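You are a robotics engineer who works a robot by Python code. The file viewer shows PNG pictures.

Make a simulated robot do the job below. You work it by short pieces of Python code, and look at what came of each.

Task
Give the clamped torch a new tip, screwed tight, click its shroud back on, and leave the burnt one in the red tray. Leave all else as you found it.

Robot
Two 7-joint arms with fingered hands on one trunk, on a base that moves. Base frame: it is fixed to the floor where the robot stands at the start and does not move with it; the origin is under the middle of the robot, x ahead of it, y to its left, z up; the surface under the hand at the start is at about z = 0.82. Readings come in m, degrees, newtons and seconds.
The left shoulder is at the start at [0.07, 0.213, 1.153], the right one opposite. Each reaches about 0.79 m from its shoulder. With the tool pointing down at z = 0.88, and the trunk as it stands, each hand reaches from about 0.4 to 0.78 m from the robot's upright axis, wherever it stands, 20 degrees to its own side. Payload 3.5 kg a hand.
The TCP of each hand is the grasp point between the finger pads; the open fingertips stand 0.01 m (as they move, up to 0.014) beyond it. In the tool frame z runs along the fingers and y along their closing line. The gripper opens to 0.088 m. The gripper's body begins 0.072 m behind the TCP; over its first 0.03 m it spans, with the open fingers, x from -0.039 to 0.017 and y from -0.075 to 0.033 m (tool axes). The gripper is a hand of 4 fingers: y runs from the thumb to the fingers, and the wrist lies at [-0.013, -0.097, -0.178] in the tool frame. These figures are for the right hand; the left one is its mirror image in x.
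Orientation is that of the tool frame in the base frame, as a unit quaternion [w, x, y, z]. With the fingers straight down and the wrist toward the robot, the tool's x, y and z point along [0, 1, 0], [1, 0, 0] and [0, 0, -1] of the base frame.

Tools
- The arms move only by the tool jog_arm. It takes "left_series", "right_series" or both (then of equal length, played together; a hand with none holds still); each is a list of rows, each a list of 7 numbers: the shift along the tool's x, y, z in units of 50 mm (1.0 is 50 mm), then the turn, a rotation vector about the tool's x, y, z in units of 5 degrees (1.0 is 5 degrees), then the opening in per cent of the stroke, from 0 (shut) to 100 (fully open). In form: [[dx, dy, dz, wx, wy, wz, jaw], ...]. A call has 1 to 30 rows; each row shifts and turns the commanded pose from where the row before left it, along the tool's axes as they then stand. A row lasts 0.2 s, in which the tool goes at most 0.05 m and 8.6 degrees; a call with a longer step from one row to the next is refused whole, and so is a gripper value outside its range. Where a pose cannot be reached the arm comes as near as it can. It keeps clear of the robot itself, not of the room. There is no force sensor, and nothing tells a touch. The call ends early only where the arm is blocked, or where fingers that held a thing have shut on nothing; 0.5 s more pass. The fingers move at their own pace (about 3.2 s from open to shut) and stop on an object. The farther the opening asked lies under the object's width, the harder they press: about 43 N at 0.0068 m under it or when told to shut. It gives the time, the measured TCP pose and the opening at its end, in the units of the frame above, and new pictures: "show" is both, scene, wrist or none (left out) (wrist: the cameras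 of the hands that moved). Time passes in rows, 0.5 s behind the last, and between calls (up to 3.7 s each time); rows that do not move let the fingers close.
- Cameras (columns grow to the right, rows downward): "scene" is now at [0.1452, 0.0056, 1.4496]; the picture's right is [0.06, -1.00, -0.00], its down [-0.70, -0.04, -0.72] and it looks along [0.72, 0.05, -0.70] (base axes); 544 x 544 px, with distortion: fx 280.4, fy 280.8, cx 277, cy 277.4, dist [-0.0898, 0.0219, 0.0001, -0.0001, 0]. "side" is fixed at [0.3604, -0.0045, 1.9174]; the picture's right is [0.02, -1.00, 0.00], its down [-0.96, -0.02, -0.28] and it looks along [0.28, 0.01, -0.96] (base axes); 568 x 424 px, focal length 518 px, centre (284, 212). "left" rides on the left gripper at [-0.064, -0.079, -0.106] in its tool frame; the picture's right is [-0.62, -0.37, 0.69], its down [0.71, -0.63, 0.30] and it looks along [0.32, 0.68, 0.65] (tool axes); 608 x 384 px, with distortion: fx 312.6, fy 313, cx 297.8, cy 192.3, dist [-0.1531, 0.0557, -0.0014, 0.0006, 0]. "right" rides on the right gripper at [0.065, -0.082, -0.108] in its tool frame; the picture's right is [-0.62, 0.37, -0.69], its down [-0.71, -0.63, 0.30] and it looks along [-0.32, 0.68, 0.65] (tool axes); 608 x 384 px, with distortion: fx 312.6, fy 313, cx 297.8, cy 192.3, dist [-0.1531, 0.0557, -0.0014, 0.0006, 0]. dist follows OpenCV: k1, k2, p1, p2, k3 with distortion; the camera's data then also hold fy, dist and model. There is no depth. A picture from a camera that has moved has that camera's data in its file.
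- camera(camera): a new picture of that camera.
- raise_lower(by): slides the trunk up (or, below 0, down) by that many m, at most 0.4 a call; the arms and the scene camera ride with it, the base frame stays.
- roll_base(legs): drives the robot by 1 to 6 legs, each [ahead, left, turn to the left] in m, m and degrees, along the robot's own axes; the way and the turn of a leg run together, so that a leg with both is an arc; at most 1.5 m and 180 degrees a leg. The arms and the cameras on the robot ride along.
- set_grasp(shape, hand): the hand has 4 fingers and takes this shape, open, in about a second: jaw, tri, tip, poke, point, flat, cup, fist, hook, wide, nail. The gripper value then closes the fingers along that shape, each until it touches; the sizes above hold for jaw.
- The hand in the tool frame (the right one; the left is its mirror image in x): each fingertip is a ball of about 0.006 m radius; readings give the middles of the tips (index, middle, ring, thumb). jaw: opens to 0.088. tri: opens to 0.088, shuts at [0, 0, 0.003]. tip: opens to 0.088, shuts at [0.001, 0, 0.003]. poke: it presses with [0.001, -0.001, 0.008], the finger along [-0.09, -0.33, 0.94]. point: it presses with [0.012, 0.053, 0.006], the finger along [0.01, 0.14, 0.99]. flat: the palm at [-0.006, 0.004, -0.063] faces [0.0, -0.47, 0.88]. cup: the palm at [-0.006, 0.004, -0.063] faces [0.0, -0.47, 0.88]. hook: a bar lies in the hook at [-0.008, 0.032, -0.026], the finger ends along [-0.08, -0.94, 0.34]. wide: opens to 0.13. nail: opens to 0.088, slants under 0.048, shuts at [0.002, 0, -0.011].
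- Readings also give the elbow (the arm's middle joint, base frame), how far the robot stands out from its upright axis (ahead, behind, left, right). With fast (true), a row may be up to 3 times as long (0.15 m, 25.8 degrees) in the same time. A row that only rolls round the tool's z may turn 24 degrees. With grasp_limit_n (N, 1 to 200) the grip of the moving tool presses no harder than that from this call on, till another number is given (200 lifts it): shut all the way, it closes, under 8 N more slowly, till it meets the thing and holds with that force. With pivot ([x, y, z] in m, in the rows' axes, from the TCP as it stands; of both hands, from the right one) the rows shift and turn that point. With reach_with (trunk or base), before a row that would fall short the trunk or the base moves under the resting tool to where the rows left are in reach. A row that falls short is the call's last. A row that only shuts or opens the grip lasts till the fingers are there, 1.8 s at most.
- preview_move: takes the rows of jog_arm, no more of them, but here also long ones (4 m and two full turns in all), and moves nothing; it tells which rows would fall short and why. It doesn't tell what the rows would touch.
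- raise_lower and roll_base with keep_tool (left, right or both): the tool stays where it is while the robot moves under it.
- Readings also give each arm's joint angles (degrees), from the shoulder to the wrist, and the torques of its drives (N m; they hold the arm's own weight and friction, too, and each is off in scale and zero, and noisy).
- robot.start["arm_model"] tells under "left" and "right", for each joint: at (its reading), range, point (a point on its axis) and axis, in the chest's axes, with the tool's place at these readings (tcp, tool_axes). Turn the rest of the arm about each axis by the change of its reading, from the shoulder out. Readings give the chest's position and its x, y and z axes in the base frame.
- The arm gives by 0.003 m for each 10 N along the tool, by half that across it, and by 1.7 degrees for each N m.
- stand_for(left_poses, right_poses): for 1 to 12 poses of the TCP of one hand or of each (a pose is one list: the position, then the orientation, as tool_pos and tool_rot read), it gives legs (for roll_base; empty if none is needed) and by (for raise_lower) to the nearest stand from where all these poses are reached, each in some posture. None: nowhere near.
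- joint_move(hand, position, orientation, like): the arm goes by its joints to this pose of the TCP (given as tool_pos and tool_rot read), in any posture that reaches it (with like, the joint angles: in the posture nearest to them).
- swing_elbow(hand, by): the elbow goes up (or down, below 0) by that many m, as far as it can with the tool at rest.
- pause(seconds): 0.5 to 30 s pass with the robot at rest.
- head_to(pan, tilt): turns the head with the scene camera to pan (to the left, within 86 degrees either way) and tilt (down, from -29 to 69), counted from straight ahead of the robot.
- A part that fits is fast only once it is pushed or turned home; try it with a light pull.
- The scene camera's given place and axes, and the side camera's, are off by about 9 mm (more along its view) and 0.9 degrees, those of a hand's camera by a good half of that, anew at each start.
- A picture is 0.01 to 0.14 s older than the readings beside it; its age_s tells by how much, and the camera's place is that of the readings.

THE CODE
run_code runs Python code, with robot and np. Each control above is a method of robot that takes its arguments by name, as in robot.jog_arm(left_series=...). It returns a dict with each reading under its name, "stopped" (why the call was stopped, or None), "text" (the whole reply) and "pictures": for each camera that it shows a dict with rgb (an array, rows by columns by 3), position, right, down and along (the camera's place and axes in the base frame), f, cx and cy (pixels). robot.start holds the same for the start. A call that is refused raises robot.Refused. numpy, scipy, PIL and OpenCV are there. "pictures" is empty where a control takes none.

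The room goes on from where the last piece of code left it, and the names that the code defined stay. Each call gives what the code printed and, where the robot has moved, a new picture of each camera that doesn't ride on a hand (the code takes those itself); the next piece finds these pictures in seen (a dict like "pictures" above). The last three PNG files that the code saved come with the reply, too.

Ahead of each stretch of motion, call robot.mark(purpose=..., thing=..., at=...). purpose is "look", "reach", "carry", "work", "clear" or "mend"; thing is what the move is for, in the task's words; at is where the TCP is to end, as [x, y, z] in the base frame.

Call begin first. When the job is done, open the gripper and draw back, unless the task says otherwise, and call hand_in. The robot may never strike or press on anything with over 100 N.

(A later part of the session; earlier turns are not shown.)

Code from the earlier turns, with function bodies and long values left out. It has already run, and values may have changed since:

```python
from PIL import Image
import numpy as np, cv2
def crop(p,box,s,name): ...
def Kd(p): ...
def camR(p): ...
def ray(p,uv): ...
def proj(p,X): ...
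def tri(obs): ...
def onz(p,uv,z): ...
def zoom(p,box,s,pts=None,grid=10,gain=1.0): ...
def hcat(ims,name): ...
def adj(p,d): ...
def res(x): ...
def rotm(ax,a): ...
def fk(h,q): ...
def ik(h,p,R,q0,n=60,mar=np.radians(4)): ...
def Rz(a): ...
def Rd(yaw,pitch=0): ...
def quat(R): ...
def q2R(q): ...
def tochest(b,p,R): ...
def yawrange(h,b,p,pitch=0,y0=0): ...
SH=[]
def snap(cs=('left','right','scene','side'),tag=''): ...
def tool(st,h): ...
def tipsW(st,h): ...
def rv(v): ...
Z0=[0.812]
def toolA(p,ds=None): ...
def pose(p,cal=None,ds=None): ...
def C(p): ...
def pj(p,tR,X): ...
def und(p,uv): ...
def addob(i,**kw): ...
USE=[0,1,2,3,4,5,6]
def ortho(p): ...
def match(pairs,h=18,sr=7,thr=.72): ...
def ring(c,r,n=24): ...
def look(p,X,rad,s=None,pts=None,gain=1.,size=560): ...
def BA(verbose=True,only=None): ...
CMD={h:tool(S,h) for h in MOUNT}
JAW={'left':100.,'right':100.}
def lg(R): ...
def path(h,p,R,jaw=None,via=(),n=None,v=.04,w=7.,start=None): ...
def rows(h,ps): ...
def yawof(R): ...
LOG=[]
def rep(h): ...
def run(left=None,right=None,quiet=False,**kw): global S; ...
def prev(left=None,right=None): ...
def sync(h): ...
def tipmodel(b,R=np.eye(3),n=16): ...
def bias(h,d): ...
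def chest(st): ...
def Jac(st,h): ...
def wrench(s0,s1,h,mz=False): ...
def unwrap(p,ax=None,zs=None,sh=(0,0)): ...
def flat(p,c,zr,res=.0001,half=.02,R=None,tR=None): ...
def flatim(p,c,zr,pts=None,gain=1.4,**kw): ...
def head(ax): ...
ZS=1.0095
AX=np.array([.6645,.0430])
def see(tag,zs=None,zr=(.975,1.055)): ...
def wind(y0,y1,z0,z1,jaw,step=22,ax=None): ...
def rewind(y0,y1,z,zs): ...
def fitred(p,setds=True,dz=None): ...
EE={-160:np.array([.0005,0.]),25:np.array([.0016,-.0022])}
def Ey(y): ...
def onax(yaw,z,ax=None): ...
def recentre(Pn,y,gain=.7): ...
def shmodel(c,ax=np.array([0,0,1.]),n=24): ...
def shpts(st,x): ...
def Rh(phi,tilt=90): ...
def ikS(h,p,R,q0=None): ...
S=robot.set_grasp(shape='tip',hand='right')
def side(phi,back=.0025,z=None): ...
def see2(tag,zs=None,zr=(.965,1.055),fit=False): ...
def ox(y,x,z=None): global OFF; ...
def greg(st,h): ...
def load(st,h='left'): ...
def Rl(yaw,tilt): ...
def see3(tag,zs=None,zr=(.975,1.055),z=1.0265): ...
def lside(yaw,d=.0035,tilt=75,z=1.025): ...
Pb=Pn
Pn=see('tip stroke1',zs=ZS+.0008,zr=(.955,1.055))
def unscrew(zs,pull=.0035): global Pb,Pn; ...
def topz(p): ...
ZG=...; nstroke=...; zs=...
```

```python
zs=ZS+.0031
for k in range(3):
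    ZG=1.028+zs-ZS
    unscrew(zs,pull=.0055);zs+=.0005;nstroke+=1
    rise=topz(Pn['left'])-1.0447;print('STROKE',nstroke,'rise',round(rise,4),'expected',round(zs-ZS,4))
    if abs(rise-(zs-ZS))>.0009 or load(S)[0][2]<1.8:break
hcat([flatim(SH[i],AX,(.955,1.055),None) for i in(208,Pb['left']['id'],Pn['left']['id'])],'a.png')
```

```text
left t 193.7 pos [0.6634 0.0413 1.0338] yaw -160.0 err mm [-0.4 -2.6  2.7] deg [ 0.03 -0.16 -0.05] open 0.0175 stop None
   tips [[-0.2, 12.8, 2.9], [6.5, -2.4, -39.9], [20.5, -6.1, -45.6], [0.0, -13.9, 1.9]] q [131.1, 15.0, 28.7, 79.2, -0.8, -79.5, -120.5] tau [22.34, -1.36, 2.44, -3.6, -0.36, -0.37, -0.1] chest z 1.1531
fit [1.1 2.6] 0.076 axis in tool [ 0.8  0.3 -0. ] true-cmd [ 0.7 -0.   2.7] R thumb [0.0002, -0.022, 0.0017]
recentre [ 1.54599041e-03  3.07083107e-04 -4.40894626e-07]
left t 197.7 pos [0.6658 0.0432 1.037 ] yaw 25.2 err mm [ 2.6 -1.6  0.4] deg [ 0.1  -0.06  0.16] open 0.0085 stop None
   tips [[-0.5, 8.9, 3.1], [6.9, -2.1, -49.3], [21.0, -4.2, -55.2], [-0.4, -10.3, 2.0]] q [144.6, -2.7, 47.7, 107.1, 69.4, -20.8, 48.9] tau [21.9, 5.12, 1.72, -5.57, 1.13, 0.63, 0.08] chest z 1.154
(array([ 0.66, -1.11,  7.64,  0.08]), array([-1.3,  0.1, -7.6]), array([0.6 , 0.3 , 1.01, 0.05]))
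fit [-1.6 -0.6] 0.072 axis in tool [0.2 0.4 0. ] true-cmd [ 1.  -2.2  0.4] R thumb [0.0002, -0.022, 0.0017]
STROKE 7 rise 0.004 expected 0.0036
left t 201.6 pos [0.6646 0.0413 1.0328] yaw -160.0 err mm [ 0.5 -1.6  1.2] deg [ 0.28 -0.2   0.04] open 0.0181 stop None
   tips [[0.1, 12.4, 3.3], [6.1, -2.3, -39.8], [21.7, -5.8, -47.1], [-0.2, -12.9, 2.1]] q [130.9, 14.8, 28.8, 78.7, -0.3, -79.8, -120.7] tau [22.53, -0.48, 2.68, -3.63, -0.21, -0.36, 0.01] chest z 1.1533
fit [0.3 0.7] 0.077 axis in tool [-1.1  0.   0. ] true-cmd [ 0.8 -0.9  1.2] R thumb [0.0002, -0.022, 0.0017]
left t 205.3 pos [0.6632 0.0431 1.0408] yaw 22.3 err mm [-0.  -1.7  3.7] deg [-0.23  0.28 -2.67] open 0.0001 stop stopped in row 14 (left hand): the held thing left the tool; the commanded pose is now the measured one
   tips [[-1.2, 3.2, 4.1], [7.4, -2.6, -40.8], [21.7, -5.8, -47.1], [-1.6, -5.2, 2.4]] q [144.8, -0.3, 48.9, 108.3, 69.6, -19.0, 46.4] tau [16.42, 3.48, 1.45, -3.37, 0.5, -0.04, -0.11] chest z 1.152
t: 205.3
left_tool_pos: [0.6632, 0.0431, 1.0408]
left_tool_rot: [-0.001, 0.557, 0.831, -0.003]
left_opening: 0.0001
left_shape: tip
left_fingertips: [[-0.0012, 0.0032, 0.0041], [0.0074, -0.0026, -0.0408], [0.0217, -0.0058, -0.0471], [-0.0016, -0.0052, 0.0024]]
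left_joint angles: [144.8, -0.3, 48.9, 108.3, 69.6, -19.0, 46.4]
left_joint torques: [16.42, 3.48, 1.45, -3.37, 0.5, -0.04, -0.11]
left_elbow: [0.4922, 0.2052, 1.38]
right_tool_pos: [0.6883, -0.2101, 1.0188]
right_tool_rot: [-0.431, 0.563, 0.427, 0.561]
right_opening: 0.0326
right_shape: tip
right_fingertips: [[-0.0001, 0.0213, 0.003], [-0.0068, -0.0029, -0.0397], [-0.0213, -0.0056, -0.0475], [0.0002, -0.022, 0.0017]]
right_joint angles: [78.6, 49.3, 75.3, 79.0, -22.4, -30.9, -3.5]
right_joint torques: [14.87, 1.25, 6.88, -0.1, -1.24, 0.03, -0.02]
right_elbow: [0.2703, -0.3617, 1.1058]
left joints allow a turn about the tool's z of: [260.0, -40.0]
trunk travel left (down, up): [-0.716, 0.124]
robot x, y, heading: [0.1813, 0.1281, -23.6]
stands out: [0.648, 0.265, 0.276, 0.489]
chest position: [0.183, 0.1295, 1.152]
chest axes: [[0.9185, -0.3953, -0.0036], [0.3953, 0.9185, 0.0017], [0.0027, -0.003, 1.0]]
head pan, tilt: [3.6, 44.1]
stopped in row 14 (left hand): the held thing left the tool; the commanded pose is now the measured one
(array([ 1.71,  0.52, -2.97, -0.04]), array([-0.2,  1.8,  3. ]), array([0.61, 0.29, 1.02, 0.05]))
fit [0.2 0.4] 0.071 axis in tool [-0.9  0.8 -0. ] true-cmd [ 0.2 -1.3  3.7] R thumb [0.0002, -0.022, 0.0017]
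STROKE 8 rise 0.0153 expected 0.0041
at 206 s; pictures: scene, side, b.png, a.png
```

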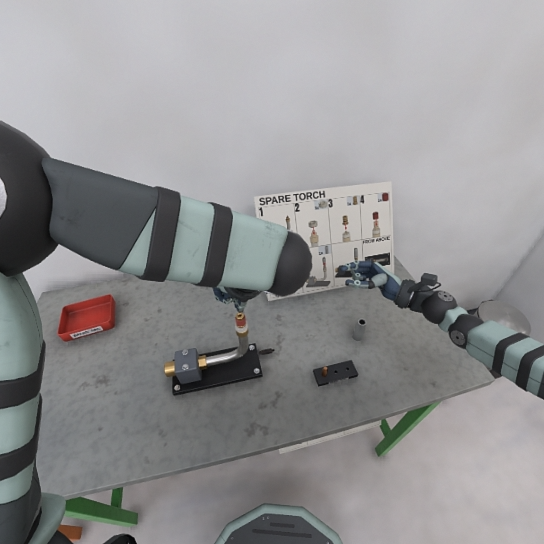

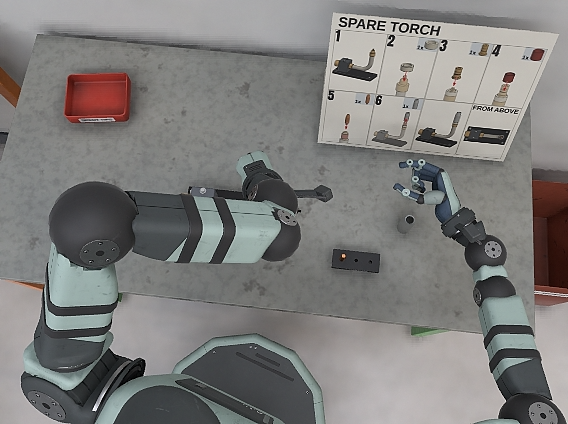

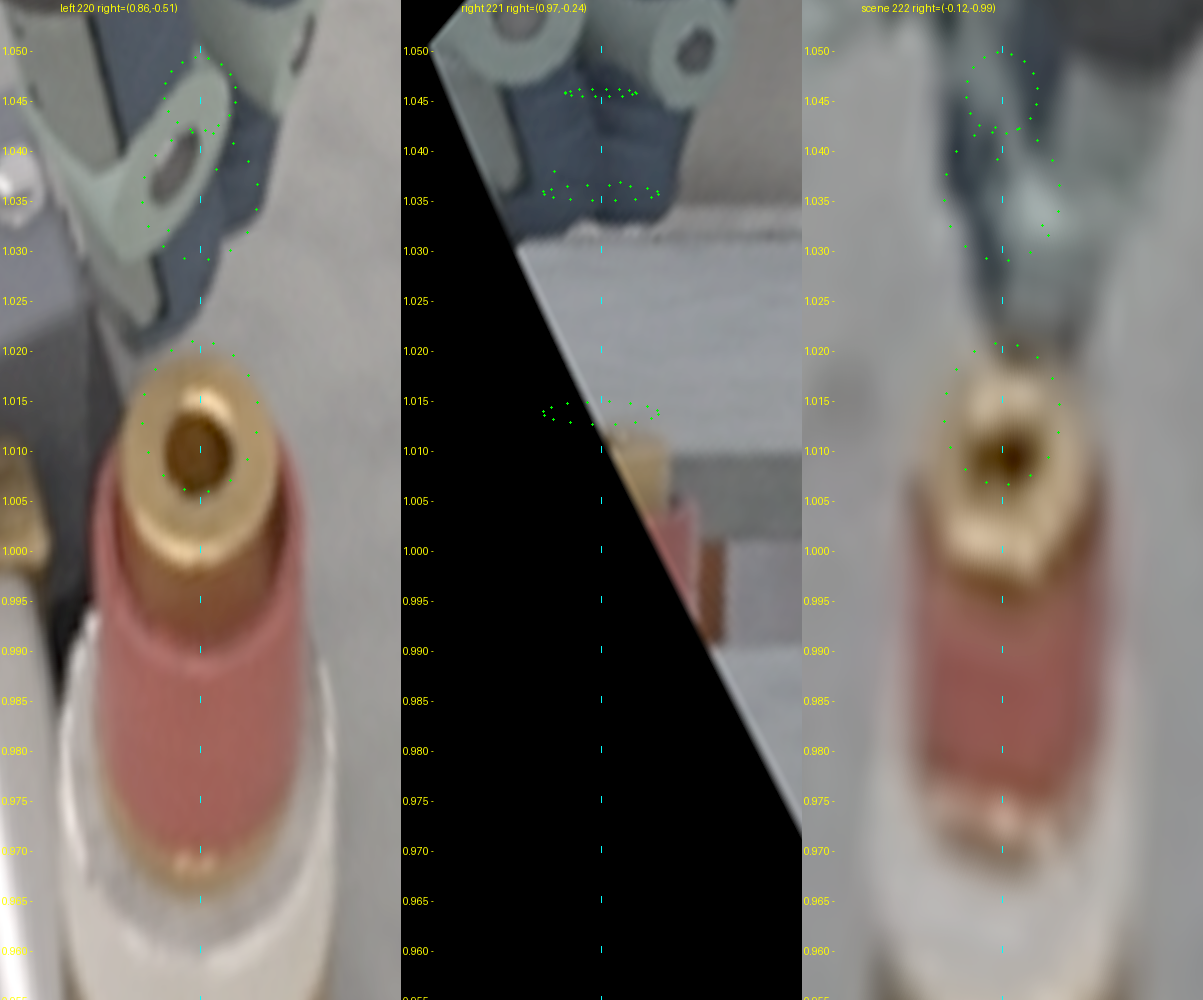

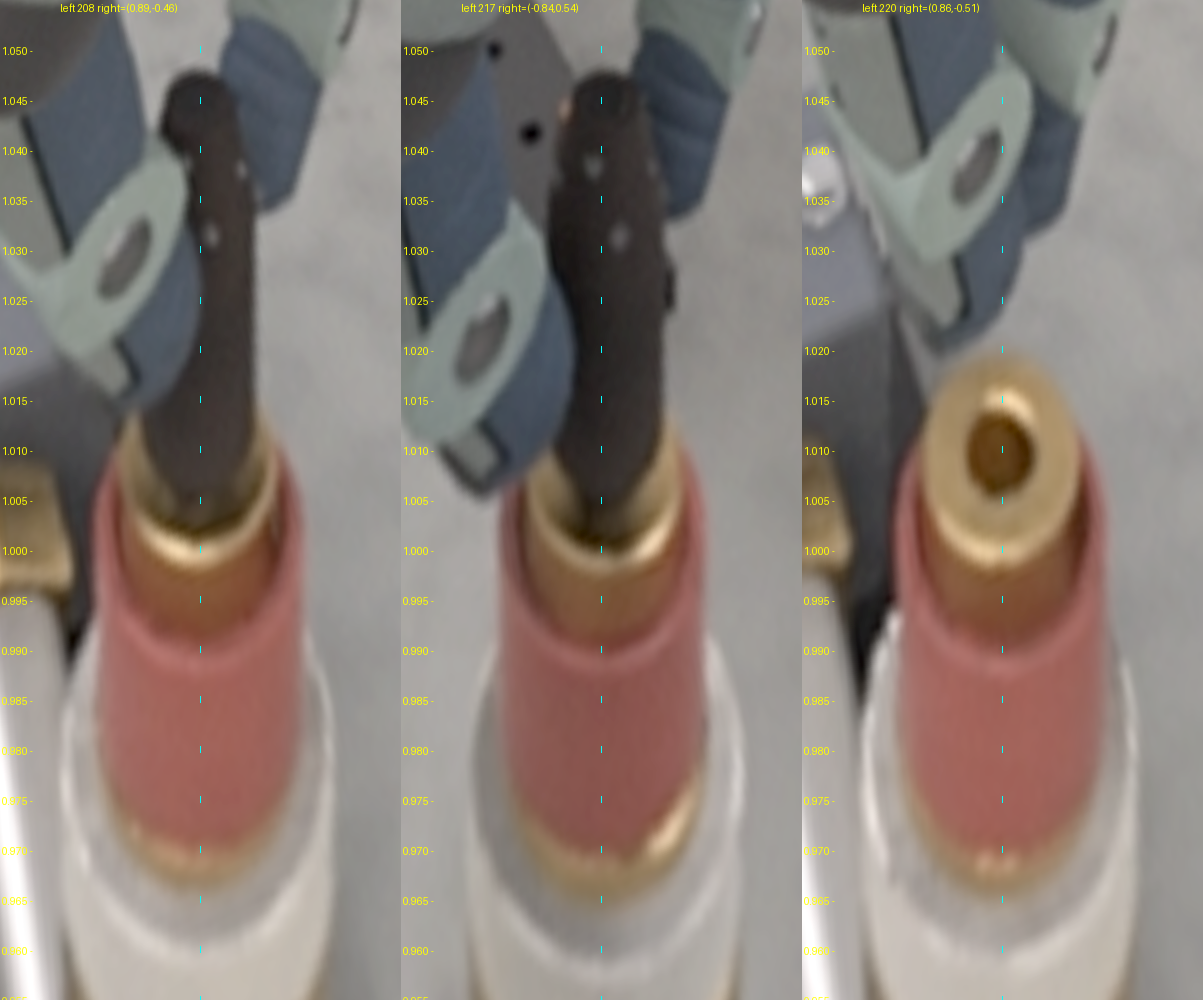

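```python
sync('left')
Pn=snap(tag='fallen')
X=onz(C(Pn['scene']),(267,351),Z0[0]+.006);print(X)
hcat([look(Pn['scene'],X,25,size=600),look(Pn['left'],X,40,size=640)],'a.png')
zoom(Pn['left'],(0,0,608,384),2,grid=50).save('b.png')
zoom(Pn['right'],(0,0,608,384),2,grid=50).save('c.png')
```

```text
[ 0.67678267 -0.01350008  0.82539032]
shot 225 scene box (242, 325, 292, 375) s 12
shot 223 left box (459, 216, 539, 296) s 8
at 206 s; pictures: a.png, b.png, c.png
```

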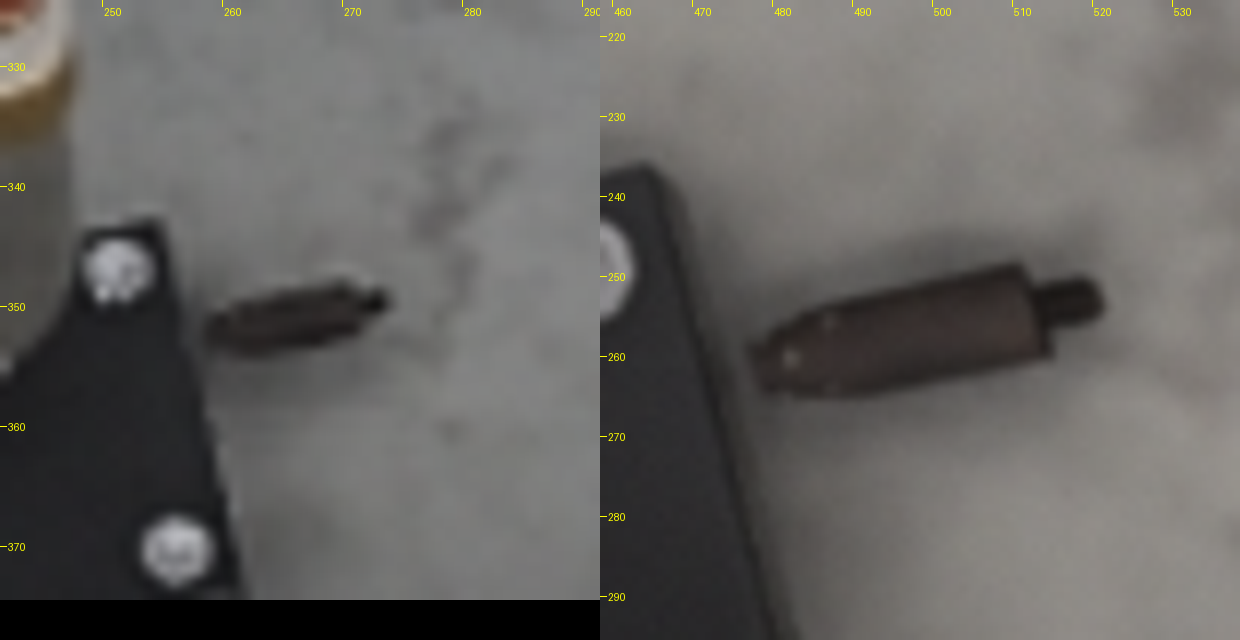

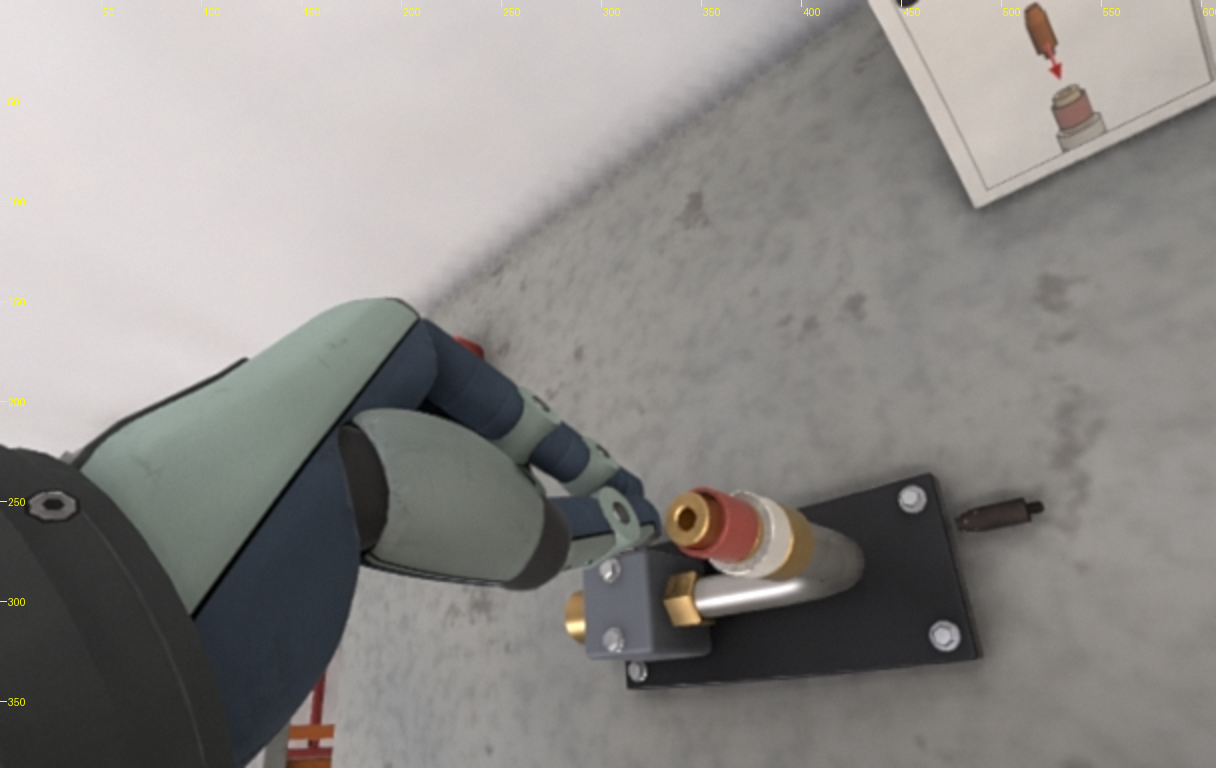

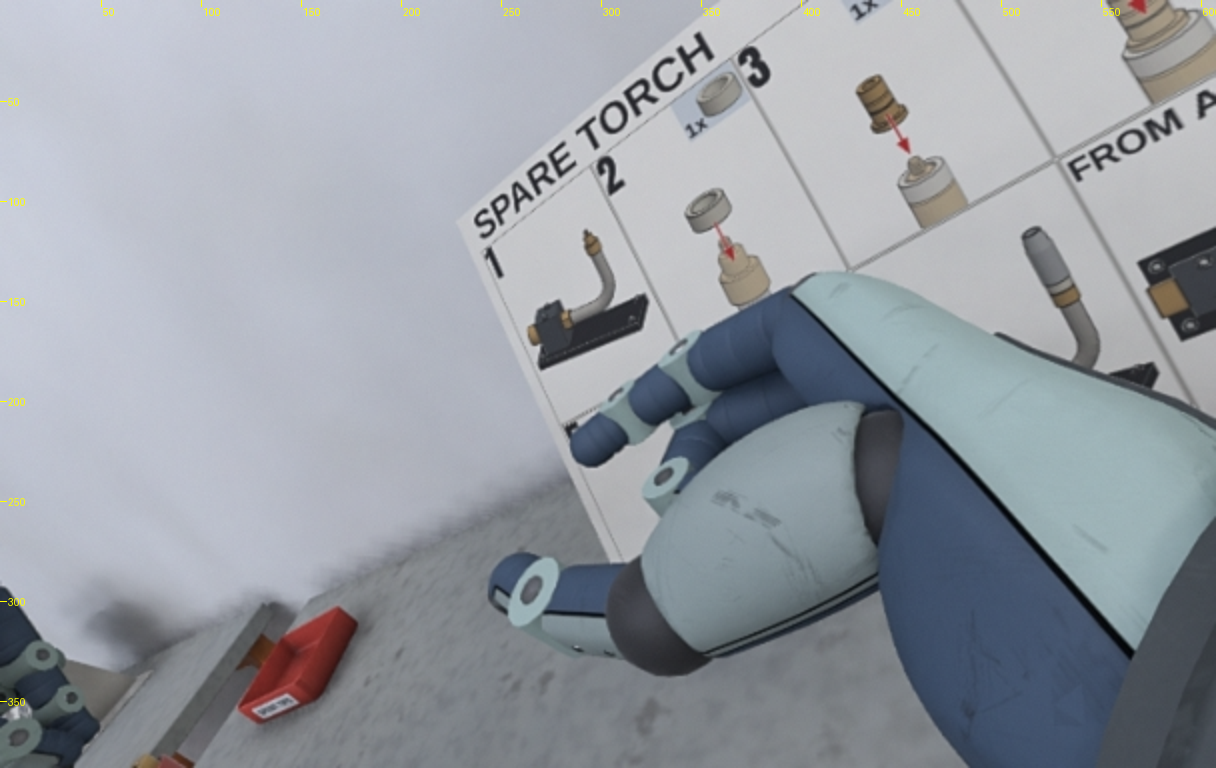

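```python
USE.append(223);match([(a,223) for a in(3,6,19,9)])
addob(223,sBR=(455.7,249.0),sFR=(471.7,317.3),sFL=(318.5,335.5),hole=(343.4,259.8))
addob(3,trFL=(64.3,115),trFR=(124,114),trBL=(68,74.5),trBR=(126,73));addob(2,trFL=(152.7,246.3),trFR=(190,246.5),trBL=(162,229.3),trBR=(196.5,229.3))
BA(verbose=False,only=['top','tip','trFL','trFR','trBL','trBR','sBR'])
zc=Z0[0]+.006;cl=C(SH[223])
a=onz(cl,(478.3,261.3),zc);b=onz(cl,(512.7,254.3),zc);e=onz(cl,(521.3,252.7),zc);print(a,b,e,np.linalg.norm(a-b),np.linalg.norm(e-b))
print([onz(C(SH[225]),uv,zc) for uv in((258.8,352.2),(273.8,349.4))])
d=(a-b)/np.linalg.norm(a-b);yawT=np.degrees(np.arctan2(d[1],d[0]))-90;G=b+d*.0115;print(yawT,G)
RP=Rl(yawT,-10)
print(RP[:,2]);q,er,el=ikS('left',G,RP);print(np.degrees(q).round(),er,el)
prev(left=[(np.array([.675,-.03,1.07]),RP,30),(G+[0,-.02,.1],RP,30),(G,RP,30)])
```

```text
(3, 223) 55 [-0.4 -1. ] [0.3 0.5]; (6, 223) 59 [-0.3 -1.1] [0.4 0.4]; (19, 223) 55 [-0.4 -1. ] [0.2 0.4]; (9, 223) 27 [-0.4 -1.2] [0.3 0.5]; 
rms [(96, 0.84), (170, 0.44), (48, 0.73), (4486, 0.36)] z0 0.8195
top [0.6646 0.043  1.046 ] [0.4 0.2 0.6]
sBR [0.6955 0.0217 0.8347] [0.3 0.2 0.6]
tip [ 0.5687 -0.1187  0.8638] [0.4 0.3 0.7]
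trFL [0.8849 0.5069 0.8521] [2.3 1.9 3.3]
trFR [0.8883 0.3704 0.8544] [2.2 1.5 3.2]
trBL [0.9871 0.511  0.8545] [2.6 2.  3.4]
trBR [0.9924 0.3764 0.8554] [2.6 1.6 3.4]
[0.6789048  0.00710384 0.8255432 ] [ 0.67487766 -0.0242371   0.8255432 ] [ 0.67379875 -0.03153183  0.8255432 ] 0.03159860773753283 0.007374088365691009
[array([0.68030226, 0.00716706, 0.8255432 ]), array([ 0.67548331, -0.0312441 ,  0.8255432 ])]
-7.322065199990632 [ 0.6763433  -0.01283087  0.8255432 ]
[ 0.02213087  0.17223215 -0.98480775]
[112. -14.  36.  94.  57.   9.  27.] 5.8316341960048936e-05 [0.54293488 0.11230192 1.23711451]
every row is in reach
left fingertips at the last pose, as now bent (base frame): [[0.68, -0.013, 0.822], [0.674, -0.012, 0.868], [0.673, 0.001, 0.877], [0.672, -0.011, 0.822]]
at 206 s; pictures: scene, side
```

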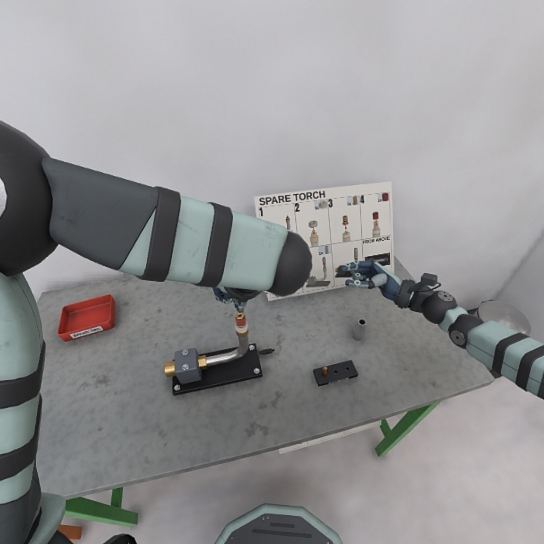

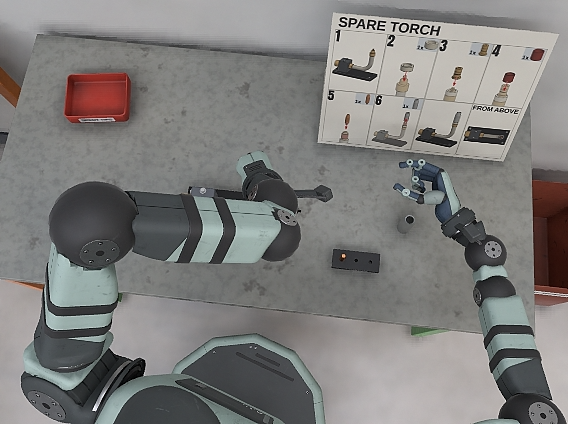

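```python
robot.mark(purpose='mend',thing='burnt tip',at=[*map(float,G)])
S=robot.set_grasp(shape='nail',hand='left');JAW['left']=100;rep('left');sync('left')
pre=G-.035*RP[:,2]
ps=path('left',pre,RP,jaw=27,via=[np.array([.669,-.06,1.06]),G-.15*RP[:,2]+[0,-.01,0]],v=.03);print(len(ps),[p[0].round(3).tolist() for p in ps])
run(left=ps)
Pn=snap(tag='above fallen')
pts=np.vstack([a,b,e,G,tipsW(S,'left')[[0,3]]])
hcat([look(Pn['left'],G+[0,0,.015],60,pts=pts,size=840),look(Pn['scene'],G+[0,0,.05],50,pts=pts,size=700)],'a.png')
print((tipsW(S,'left')-G)*1e3)
```

```text
left t 206.6 pos [0.6633 0.0436 1.0412] yaw 22.3 err mm [0.1 0.5 0.4] deg [ 0.1  -0.06 -0.  ] open 0.0791 stop None
   tips [[0.5, 46.9, 2.8], [8.5, -3.0, -40.0], [21.7, -5.8, -47.1], [0.2, -48.7, 2.1]] q [144.8, -0.4, 48.8, 108.2, 69.6, -19.2, 46.2] tau [16.36, 3.86, 1.79, -3.53, 0.47, -0.02, -0.06] chest z 1.1532
10 [[0.664, 0.032, 1.043], [0.665, 0.009, 1.043], [0.668, -0.019, 1.034], [0.67, -0.035, 1.01], [0.672, -0.04, 0.981], [0.673, -0.038, 0.952], [0.674, -0.034, 0.923], [0.675, -0.027, 0.894], [0.675, -0.022, 0.871], [0.676, -0.019, 0.86]]
left t 209.3 pos [ 0.6747 -0.0199  0.858 ] yaw -7.3 err mm [-0.9 -1.  -2. ] deg [0.   0.07 0.  ] open 0.0241 stop None
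   tips [[-1.2, 17.5, -10.5], [5.3, -3.0, -40.4], [21.7, -5.8, -47.1], [-1.5, -19.6, -12.3]] q [116.2, -11.9, 40.6, 94.9, 59.9, 6.8, 25.5] tau [19.85, 2.77, 1.62, -2.91, 0.43, 0.03, 0.03] chest z 1.1521
shot 227 left box (264, 200, 384, 320) s 7
shot 229 scene box (216, 290, 316, 390) s 7
[[ 15.34373449 -12.27977523  42.56768032]
 [ -4.79758675  -8.47089904  73.16718425]
 [ -5.65385514   6.75047175  82.61528861]
 [-21.52929584  -8.15663595  44.33385025]]
at 209 s; pictures: scene, side, a.png
```

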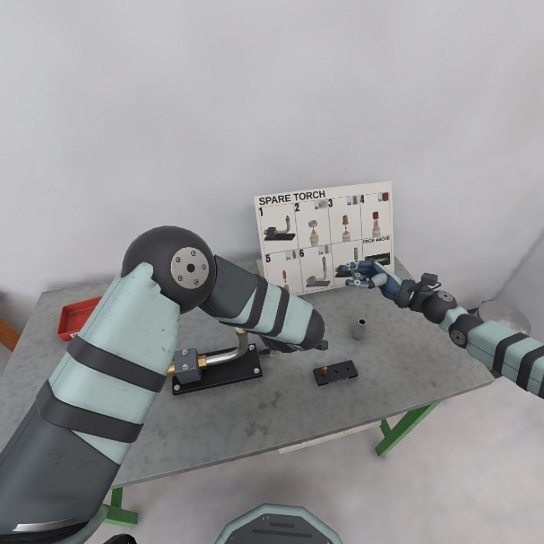

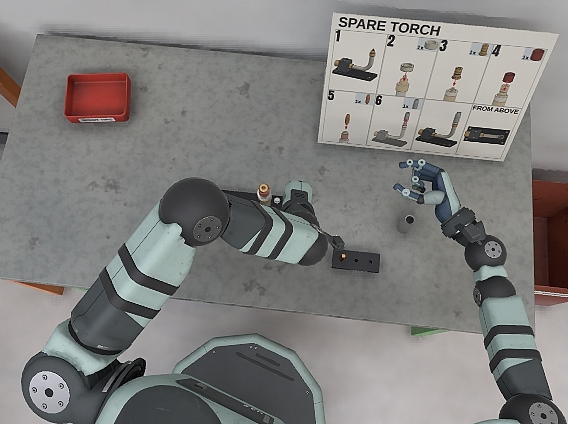

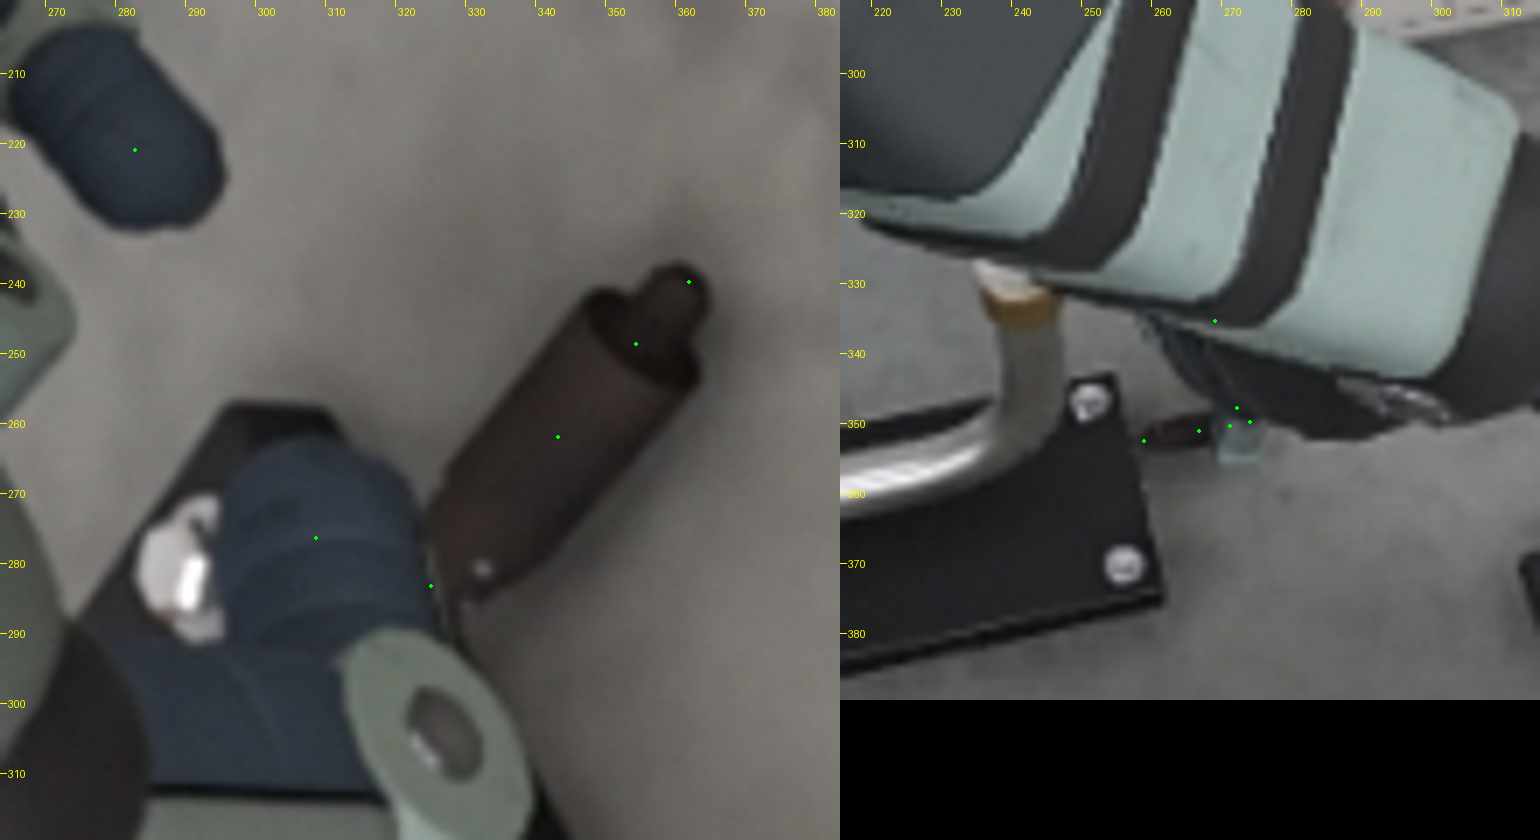

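```python
pg2=CMD['left'][0]+np.array([.003,.0092,-.0452])
run(left=path('left',pg2,RP,v=.014))
print(load(S),(tipsW(S,'left')[[0,3]]-G)*1e3)
Pb=snap(('left',),tag='nails down')
run(left=[(pg2,RP,0)],grasp_limit_n=5)
Pn=snap(('left',),tag='nails shut')
print((tipsW(S,'left')[[0,3]]-G)*1e3)
hcat([look(Pb['left'],G,60,pts=np.vstack([a,b,e,G]),size=720,gain=1.5),look(Pn['left'],G,60,pts=np.vstack([a,b,e,G]),size=720,gain=1.5)],'a.png')
```

```text
left t 210.8 pos [ 0.6812 -0.01    0.8161] yaw -7.0 err mm [ 2.6 -0.3  1.3] deg [-0.18 -0.27  0.3 ] open 0.0238 stop None
   tips [[-1.9, 16.3, -11.2], [6.8, -2.0, -38.8], [20.5, -6.2, -46.2], [-1.1, -17.9, -12.0]] q [109.9, -12.7, 36.5, 92.2, 57.4, 11.2, 26.1] tau [16.36, 1.49, 1.57, -1.71, 0.12, -0.33, -0.03] chest z 1.1522
(array([ 2.44,  0.13, -9.03,  0.13]), array([-1.1,  2.4,  9. ]), array([0.78, 0.22, 1.3 , 0.05])) [[ 20.51687672  -2.91663423   1.34870027]
 [-13.35090437   1.91326661   2.10067211]]
left t 212.5 pos [ 0.6814 -0.0099  0.8159] yaw -7.0 err mm [ 2.8 -0.2  1.1] deg [-0.18 -0.27  0.3 ] open 0.0098 stop None
   tips [[-2.8, 9.4, -12.7], [6.6, -2.3, -44.3], [20.9, -6.2, -50.1], [-2.5, -12.1, -12.2]] q [109.9, -12.7, 36.5, 92.1, 57.4, 11.2, 26.1] tau [17.08, 1.53, 1.77, -1.47, 0.02, -0.41, -0.11] chest z 1.1521
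[[13.72226193 -3.10675987  2.43757227]
 [-7.56720517 -0.09910852  1.88745966]]
shot 231 left box (239, 191, 359, 311) s 6
shot 232 left box (239, 191, 359, 311) s 6
at 212 s; pictures: scene, side, a.png
```

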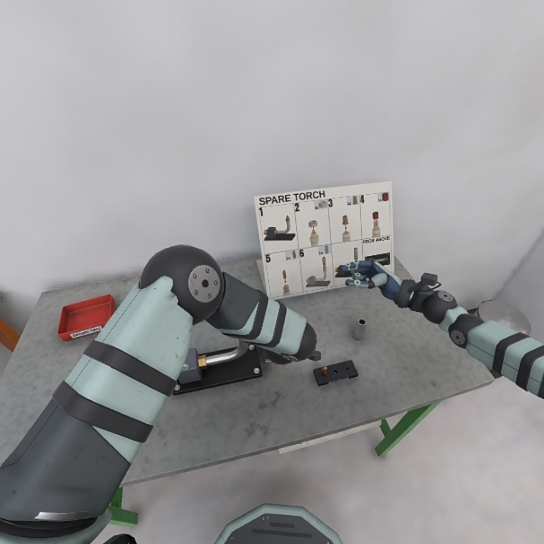

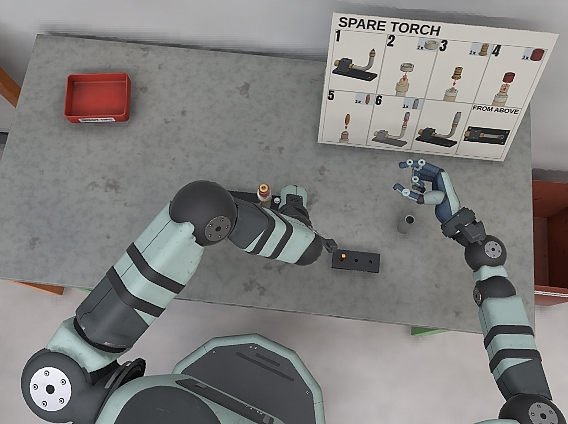

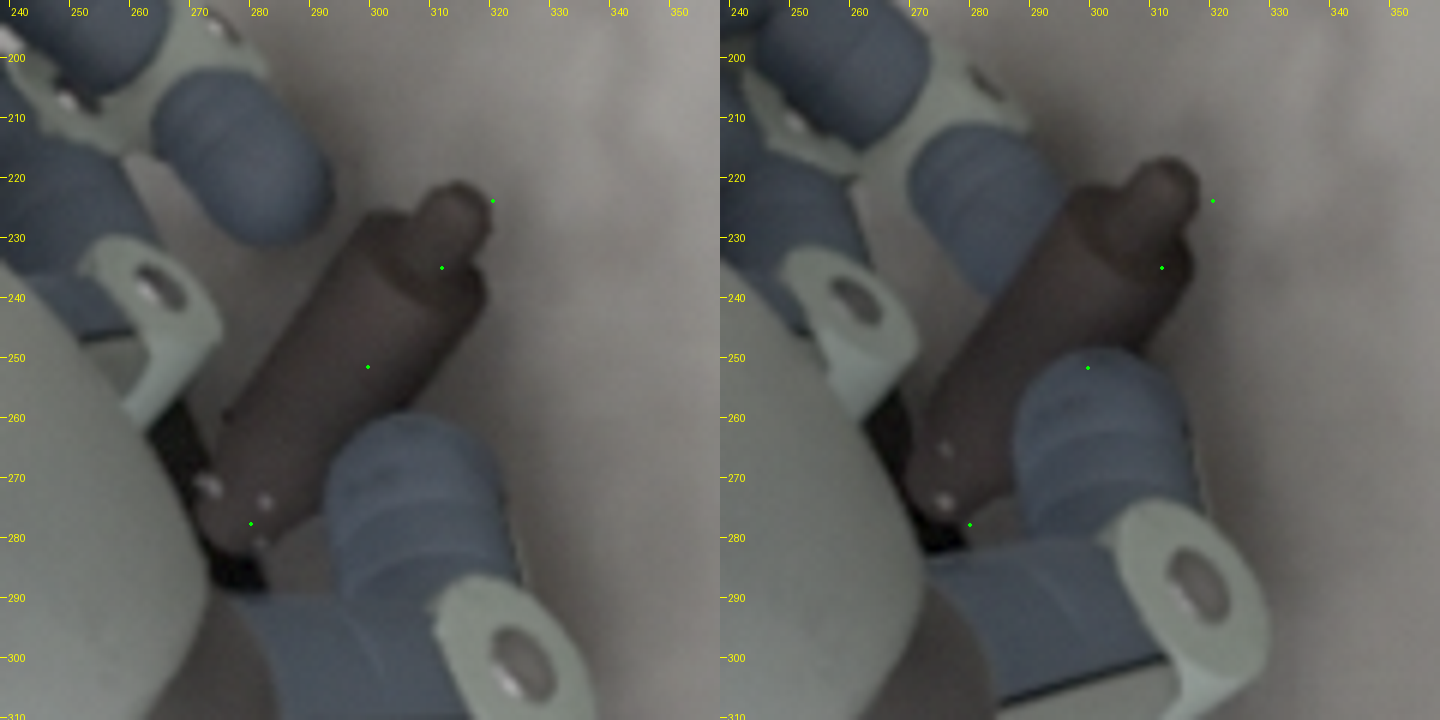

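```python
import inspect
robot.mark(purpose='carry',thing='burnt tip',at=[0.92,0.43,0.83])
p0,Rc=CMD['left']
d=-Rc[:,2]
ok=run(left=[(p0+d*s,Rc,0) for s in(.006,.014,.022,.030,.038)])
Pn=snap(('left','scene'),'lifted burnt')
t,R=tool(S,'left')
hcat([look(Pn['left'],t+R@[0,0,-.011],90,gain=1.5),look(Pn['scene'],t,50,gain=1.3)],'b.png')
```

```text
left t 213.9 pos [ 0.6779 -0.0167  0.8514] yaw -7.2 err mm [ 0.2 -0.5 -0.8] deg [-0.01 -0.1   0.15] open 0.0084 stop None
   tips [[-3.1, 9.2, -10.9], [6.7, -3.0, -45.6], [21.1, -4.5, -51.8], [-2.5, -12.1, -12.2]] q [115.4, -12.0, 39.5, 94.6, 58.9, 7.3, 25.6] tau [20.49, 3.76, 1.95, -2.31, 0.51, 0.01, -0.09] chest z 1.1521
shot 233 left box (202, 156, 382, 336) s 3
shot 234 scene box (217, 294, 317, 394) s 5
at 214 s; pictures: scene, side, b.png
```

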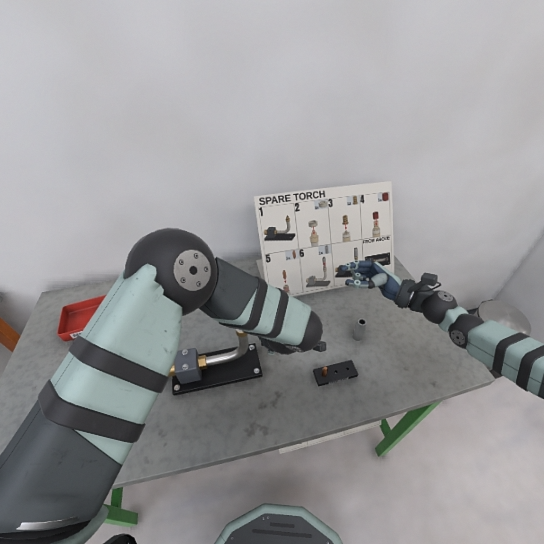

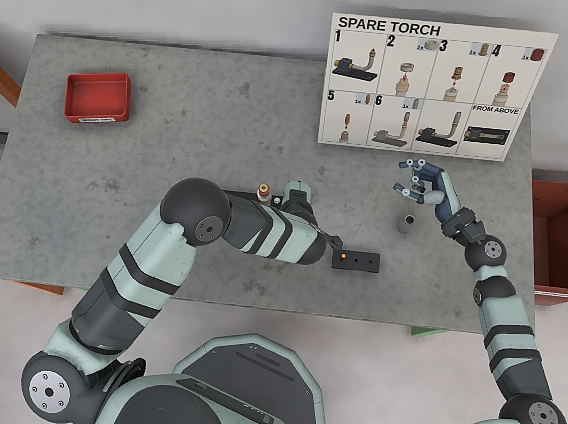

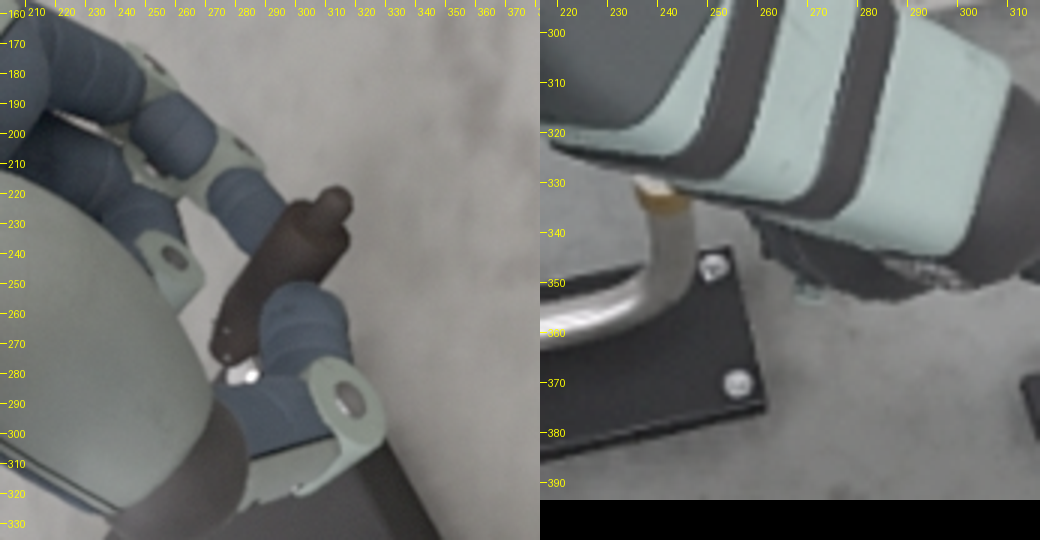

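```python
ls=[p for p in SH if p['cam']=='left'][-2:]
hcat([Image.fromarray(p['rgb']) for p in ls],'a.png')
hcat([zoom(p,(230,170,370,310),4,gain=1.6) for p in ls],'b.png')
print([p['tag'] for p in ls])
for yaw in(0,10,20):
  for pitch in(0,8,15):
    print(yaw,pitch,ikS('left',np.array([.925,.435,.816]),Rd(yaw,pitch)))
```

```text
['nails shut', 'lifted burnt']
0 0 (array([ 1.85450107,  0.84579335,  0.12756256,  1.02509729,  0.04516328,
       -0.15392379, -0.51582971]), np.float64(2.1548827322951243e-05), array([0.59835232, 0.42119826, 1.18057222]))
0 8 (array([ 1.89944587,  0.86904661,  0.04648021,  1.15607763, -0.07494012,
        0.06742143, -0.51084944]), np.float64(3.6608686127947516e-06), array([0.59345765, 0.42989858, 1.18705546]))
0 15 (array([ 1.89970845,  0.85346774, -0.04982904,  1.22930804, -0.21114442,
        0.25430164, -0.48066523]), np.float64(1.5209439339710346e-05), array([0.59417545, 0.4283068 , 1.18755284]))
10 0 (array([ 1.86790849,  0.80907629,  0.1425837 ,  1.06180446,  0.17831842,
       -0.07888198, -0.36373473]), np.float64(0.00014740438348210467), array([0.60212132, 0.41115285, 1.18567099]))
10 8 (array([ 1.91138684,  0.82029185,  0.06881731,  1.19884854,  0.08955083,
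        0.15594827, -0.34071513]), np.float64(5.6751277120016603e-05), array([0.59877348, 0.41666891, 1.19307905]))
10 15 (array([ 1.91451146,  0.79847754, -0.01334462,  1.28126668, -0.00571794,
        0.35072527, -0.29895881]), np.float64(5.639675596051214e-05), array([0.60009548, 0.41303496, 1.19462591]))
20 0 (array([ 1.85691651,  0.76376272,  0.16934082,  1.06156665,  0.31531951,
       -0.04274574, -0.19883111]), np.float64(2.9965861989610046e-05), array([0.60709963, 0.3979804 , 1.1862815 ]))
20 8 (array([ 1.89470251,  0.76612775,  0.11453269,  1.19957349,  0.26881005,
        0.19677204, -0.15564148]), np.float64(8.307391793875676e-07), array([0.60514287, 0.40060125, 1.19370374]))
20 15 (array([ 1.89634511,  0.74113947,  0.05453883,  1.28481301,  0.22389214,
        0.39104801, -0.09475598]), np.float64(0.00022537920129056147), array([0.60680253, 0.3953597 , 1.19512793]))
at 214 s; pictures: a.png, b.png
```

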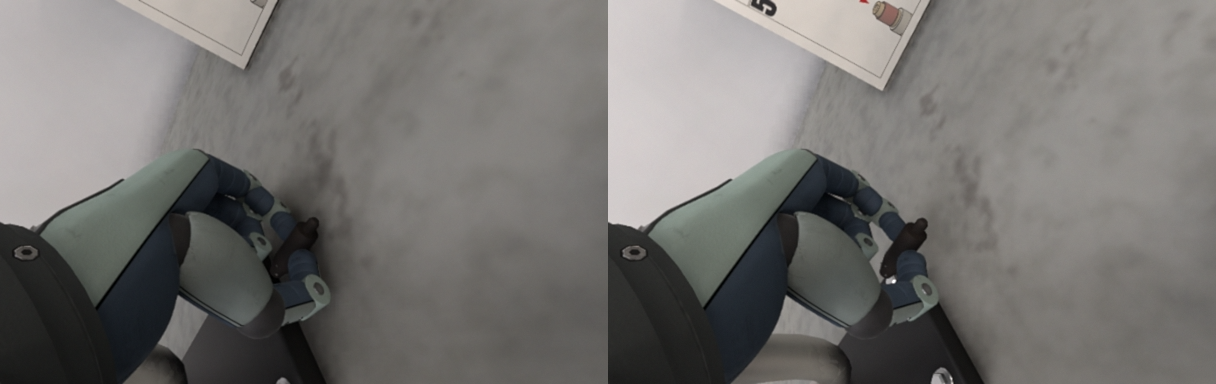

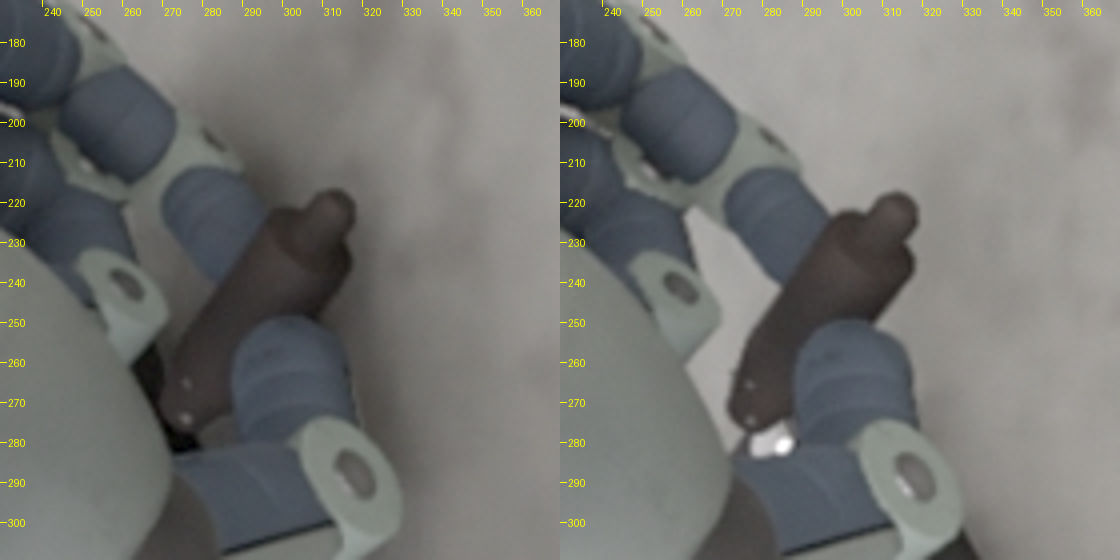

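```python
for h,c,s in LOG[-5:]: print(h,c[0].round(4),s['left_tool_pos'],s['left_opening'],(np.array(s['left_fingertips'])[[0,3]]*1e3).round(1).tolist())
RT=Rd(8,6)
PT=np.array([.933,.44,.82])
ps=path('left',PT+[0,0,.05],RT,0,via=[(.672,-.05,1.06),(.74,-.04,1.10),(.90,.36,1.04),(.93,.44,.98)],v=.035)
print(len(ps));print(np.array([p for p,_,_ in ps]).round(3))
prev(left=ps)
```

```text
left [0.6632 0.0448 1.0371] [0.6632, 0.0431, 1.0408] 0.0001 [[-1.2, 3.2, 4.1], [-1.6, -5.2, 2.4]]
left [ 0.6756 -0.0189  0.86  ] [0.6747, -0.0199, 0.858] 0.0241 [[-1.2, 17.5, -10.5], [-1.5, -19.6, -12.3]]
left [ 0.6786 -0.0097  0.8148] [0.6812, -0.01, 0.8161] 0.0238 [[-1.9, 16.3, -11.2], [-1.1, -17.9, -12.0]]
left [ 0.6786 -0.0097  0.8148] [0.6814, -0.0099, 0.8159] 0.0098 [[-2.8, 9.4, -12.7], [-2.5, -12.1, -12.2]]
left [ 0.6777 -0.0162  0.8522] [0.6779, -0.0167, 0.8514] 0.0084 [[-3.1, 9.2, -10.9], [-2.5, -12.1, -12.2]]
24
[[ 6.770e-01 -1.800e-02  8.650e-01]
 [ 6.780e-01 -2.200e-02  8.920e-01]
 [ 6.800e-01 -2.500e-02  9.250e-01]
 [ 6.860e-01 -2.500e-02  9.580e-01]
 [ 6.960e-01 -1.700e-02  9.890e-01]
 [ 7.110e-01 -1.000e-03  1.014e+00]
 [ 7.290e-01  2.300e-02  1.030e+00]
 [ 7.460e-01  5.000e-02  1.039e+00]
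 [ 7.630e-01  7.800e-02  1.044e+00]
 [ 7.790e-01  1.080e-01  1.045e+00]
 [ 7.950e-01  1.370e-01  1.045e+00]
 [ 8.100e-01  1.670e-01  1.042e+00]
 [ 8.240e-01  1.970e-01  1.038e+00]
 [ 8.380e-01  2.270e-01  1.032e+00]
 [ 8.520e-01  2.560e-01  1.025e+00]
 [ 8.660e-01  2.860e-01  1.017e+00]
 [ 8.790e-01  3.150e-01  1.007e+00]
 [ 8.910e-01  3.440e-01  9.950e-01]
 [ 9.030e-01  3.710e-01  9.800e-01]
 [ 9.140e-01  3.970e-01  9.620e-01]
 [ 9.230e-01  4.190e-01  9.380e-01]
 [ 9.300e-01  4.340e-01  9.090e-01]
 [ 9.320e-01  4.390e-01  8.830e-01]
 [ 9.330e-01  4.400e-01  8.700e-01]]
every row is in reach
left fingertips at the last pose, as now bent (base frame): [[0.942, 0.438, 0.88], [0.925, 0.446, 0.914], [0.922, 0.459, 0.919], [0.921, 0.436, 0.879]]
at 214 s; pictures: scene, side
```

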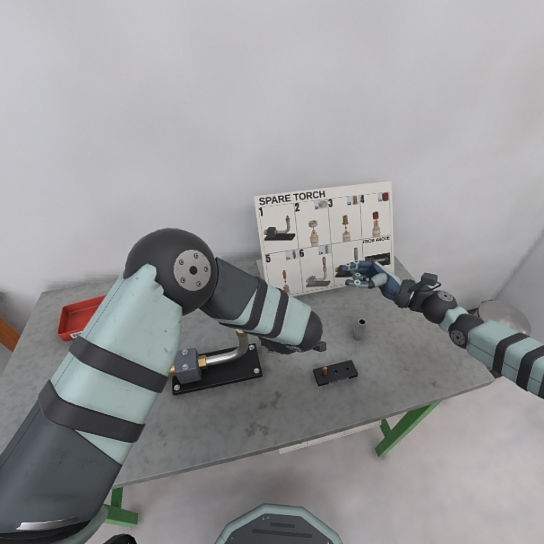

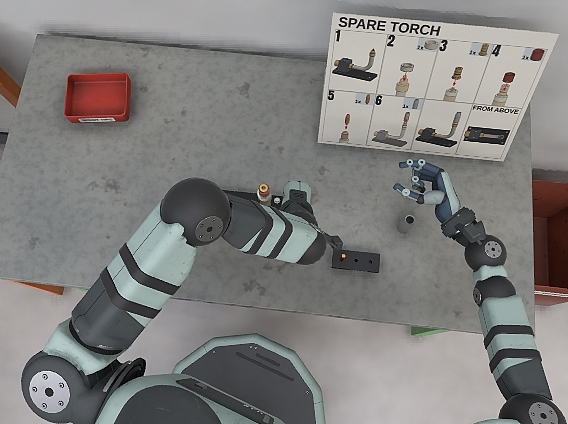

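```python
robot.mark(purpose='carry',thing='burnt tip',at=PT.tolist())
ok=run(left=ps)
Pn=snap(('left','scene','side'),'over tray')
t,R=tool(S,'left')
rim=np.array([(0.885,0.507,.854),(0.888,0.370,.854),(0.987,0.511,.854),(0.992,0.376,.854),(.933,.44,.823)])
zoom(Pn['left'],(0,0,608,384),2,pj(Pn['left'],pose(Pn['left']),rim),grid=50,gain=1.3).save('b.png')
```

```text
left t 219.7 pos [0.9342 0.4405 0.8678] yaw 8.0 err mm [ 1.2  0.5 -2.2] deg [-0.15 -0.27 -0.05] open 0.0087 stop None
   tips [[-3.1, 9.2, -10.9], [7.0, -3.6, -45.3], [21.7, -4.5, -51.6], [-2.6, -12.0, -10.6]] q [117.4, 54.7, 15.8, 68.2, 17.4, 2.7, -34.9] tau [18.84, -8.45, 2.63, -3.29, -0.35, 0.08, 0.0] chest z 1.1516
at 220 s; pictures: scene, side, b.png
```

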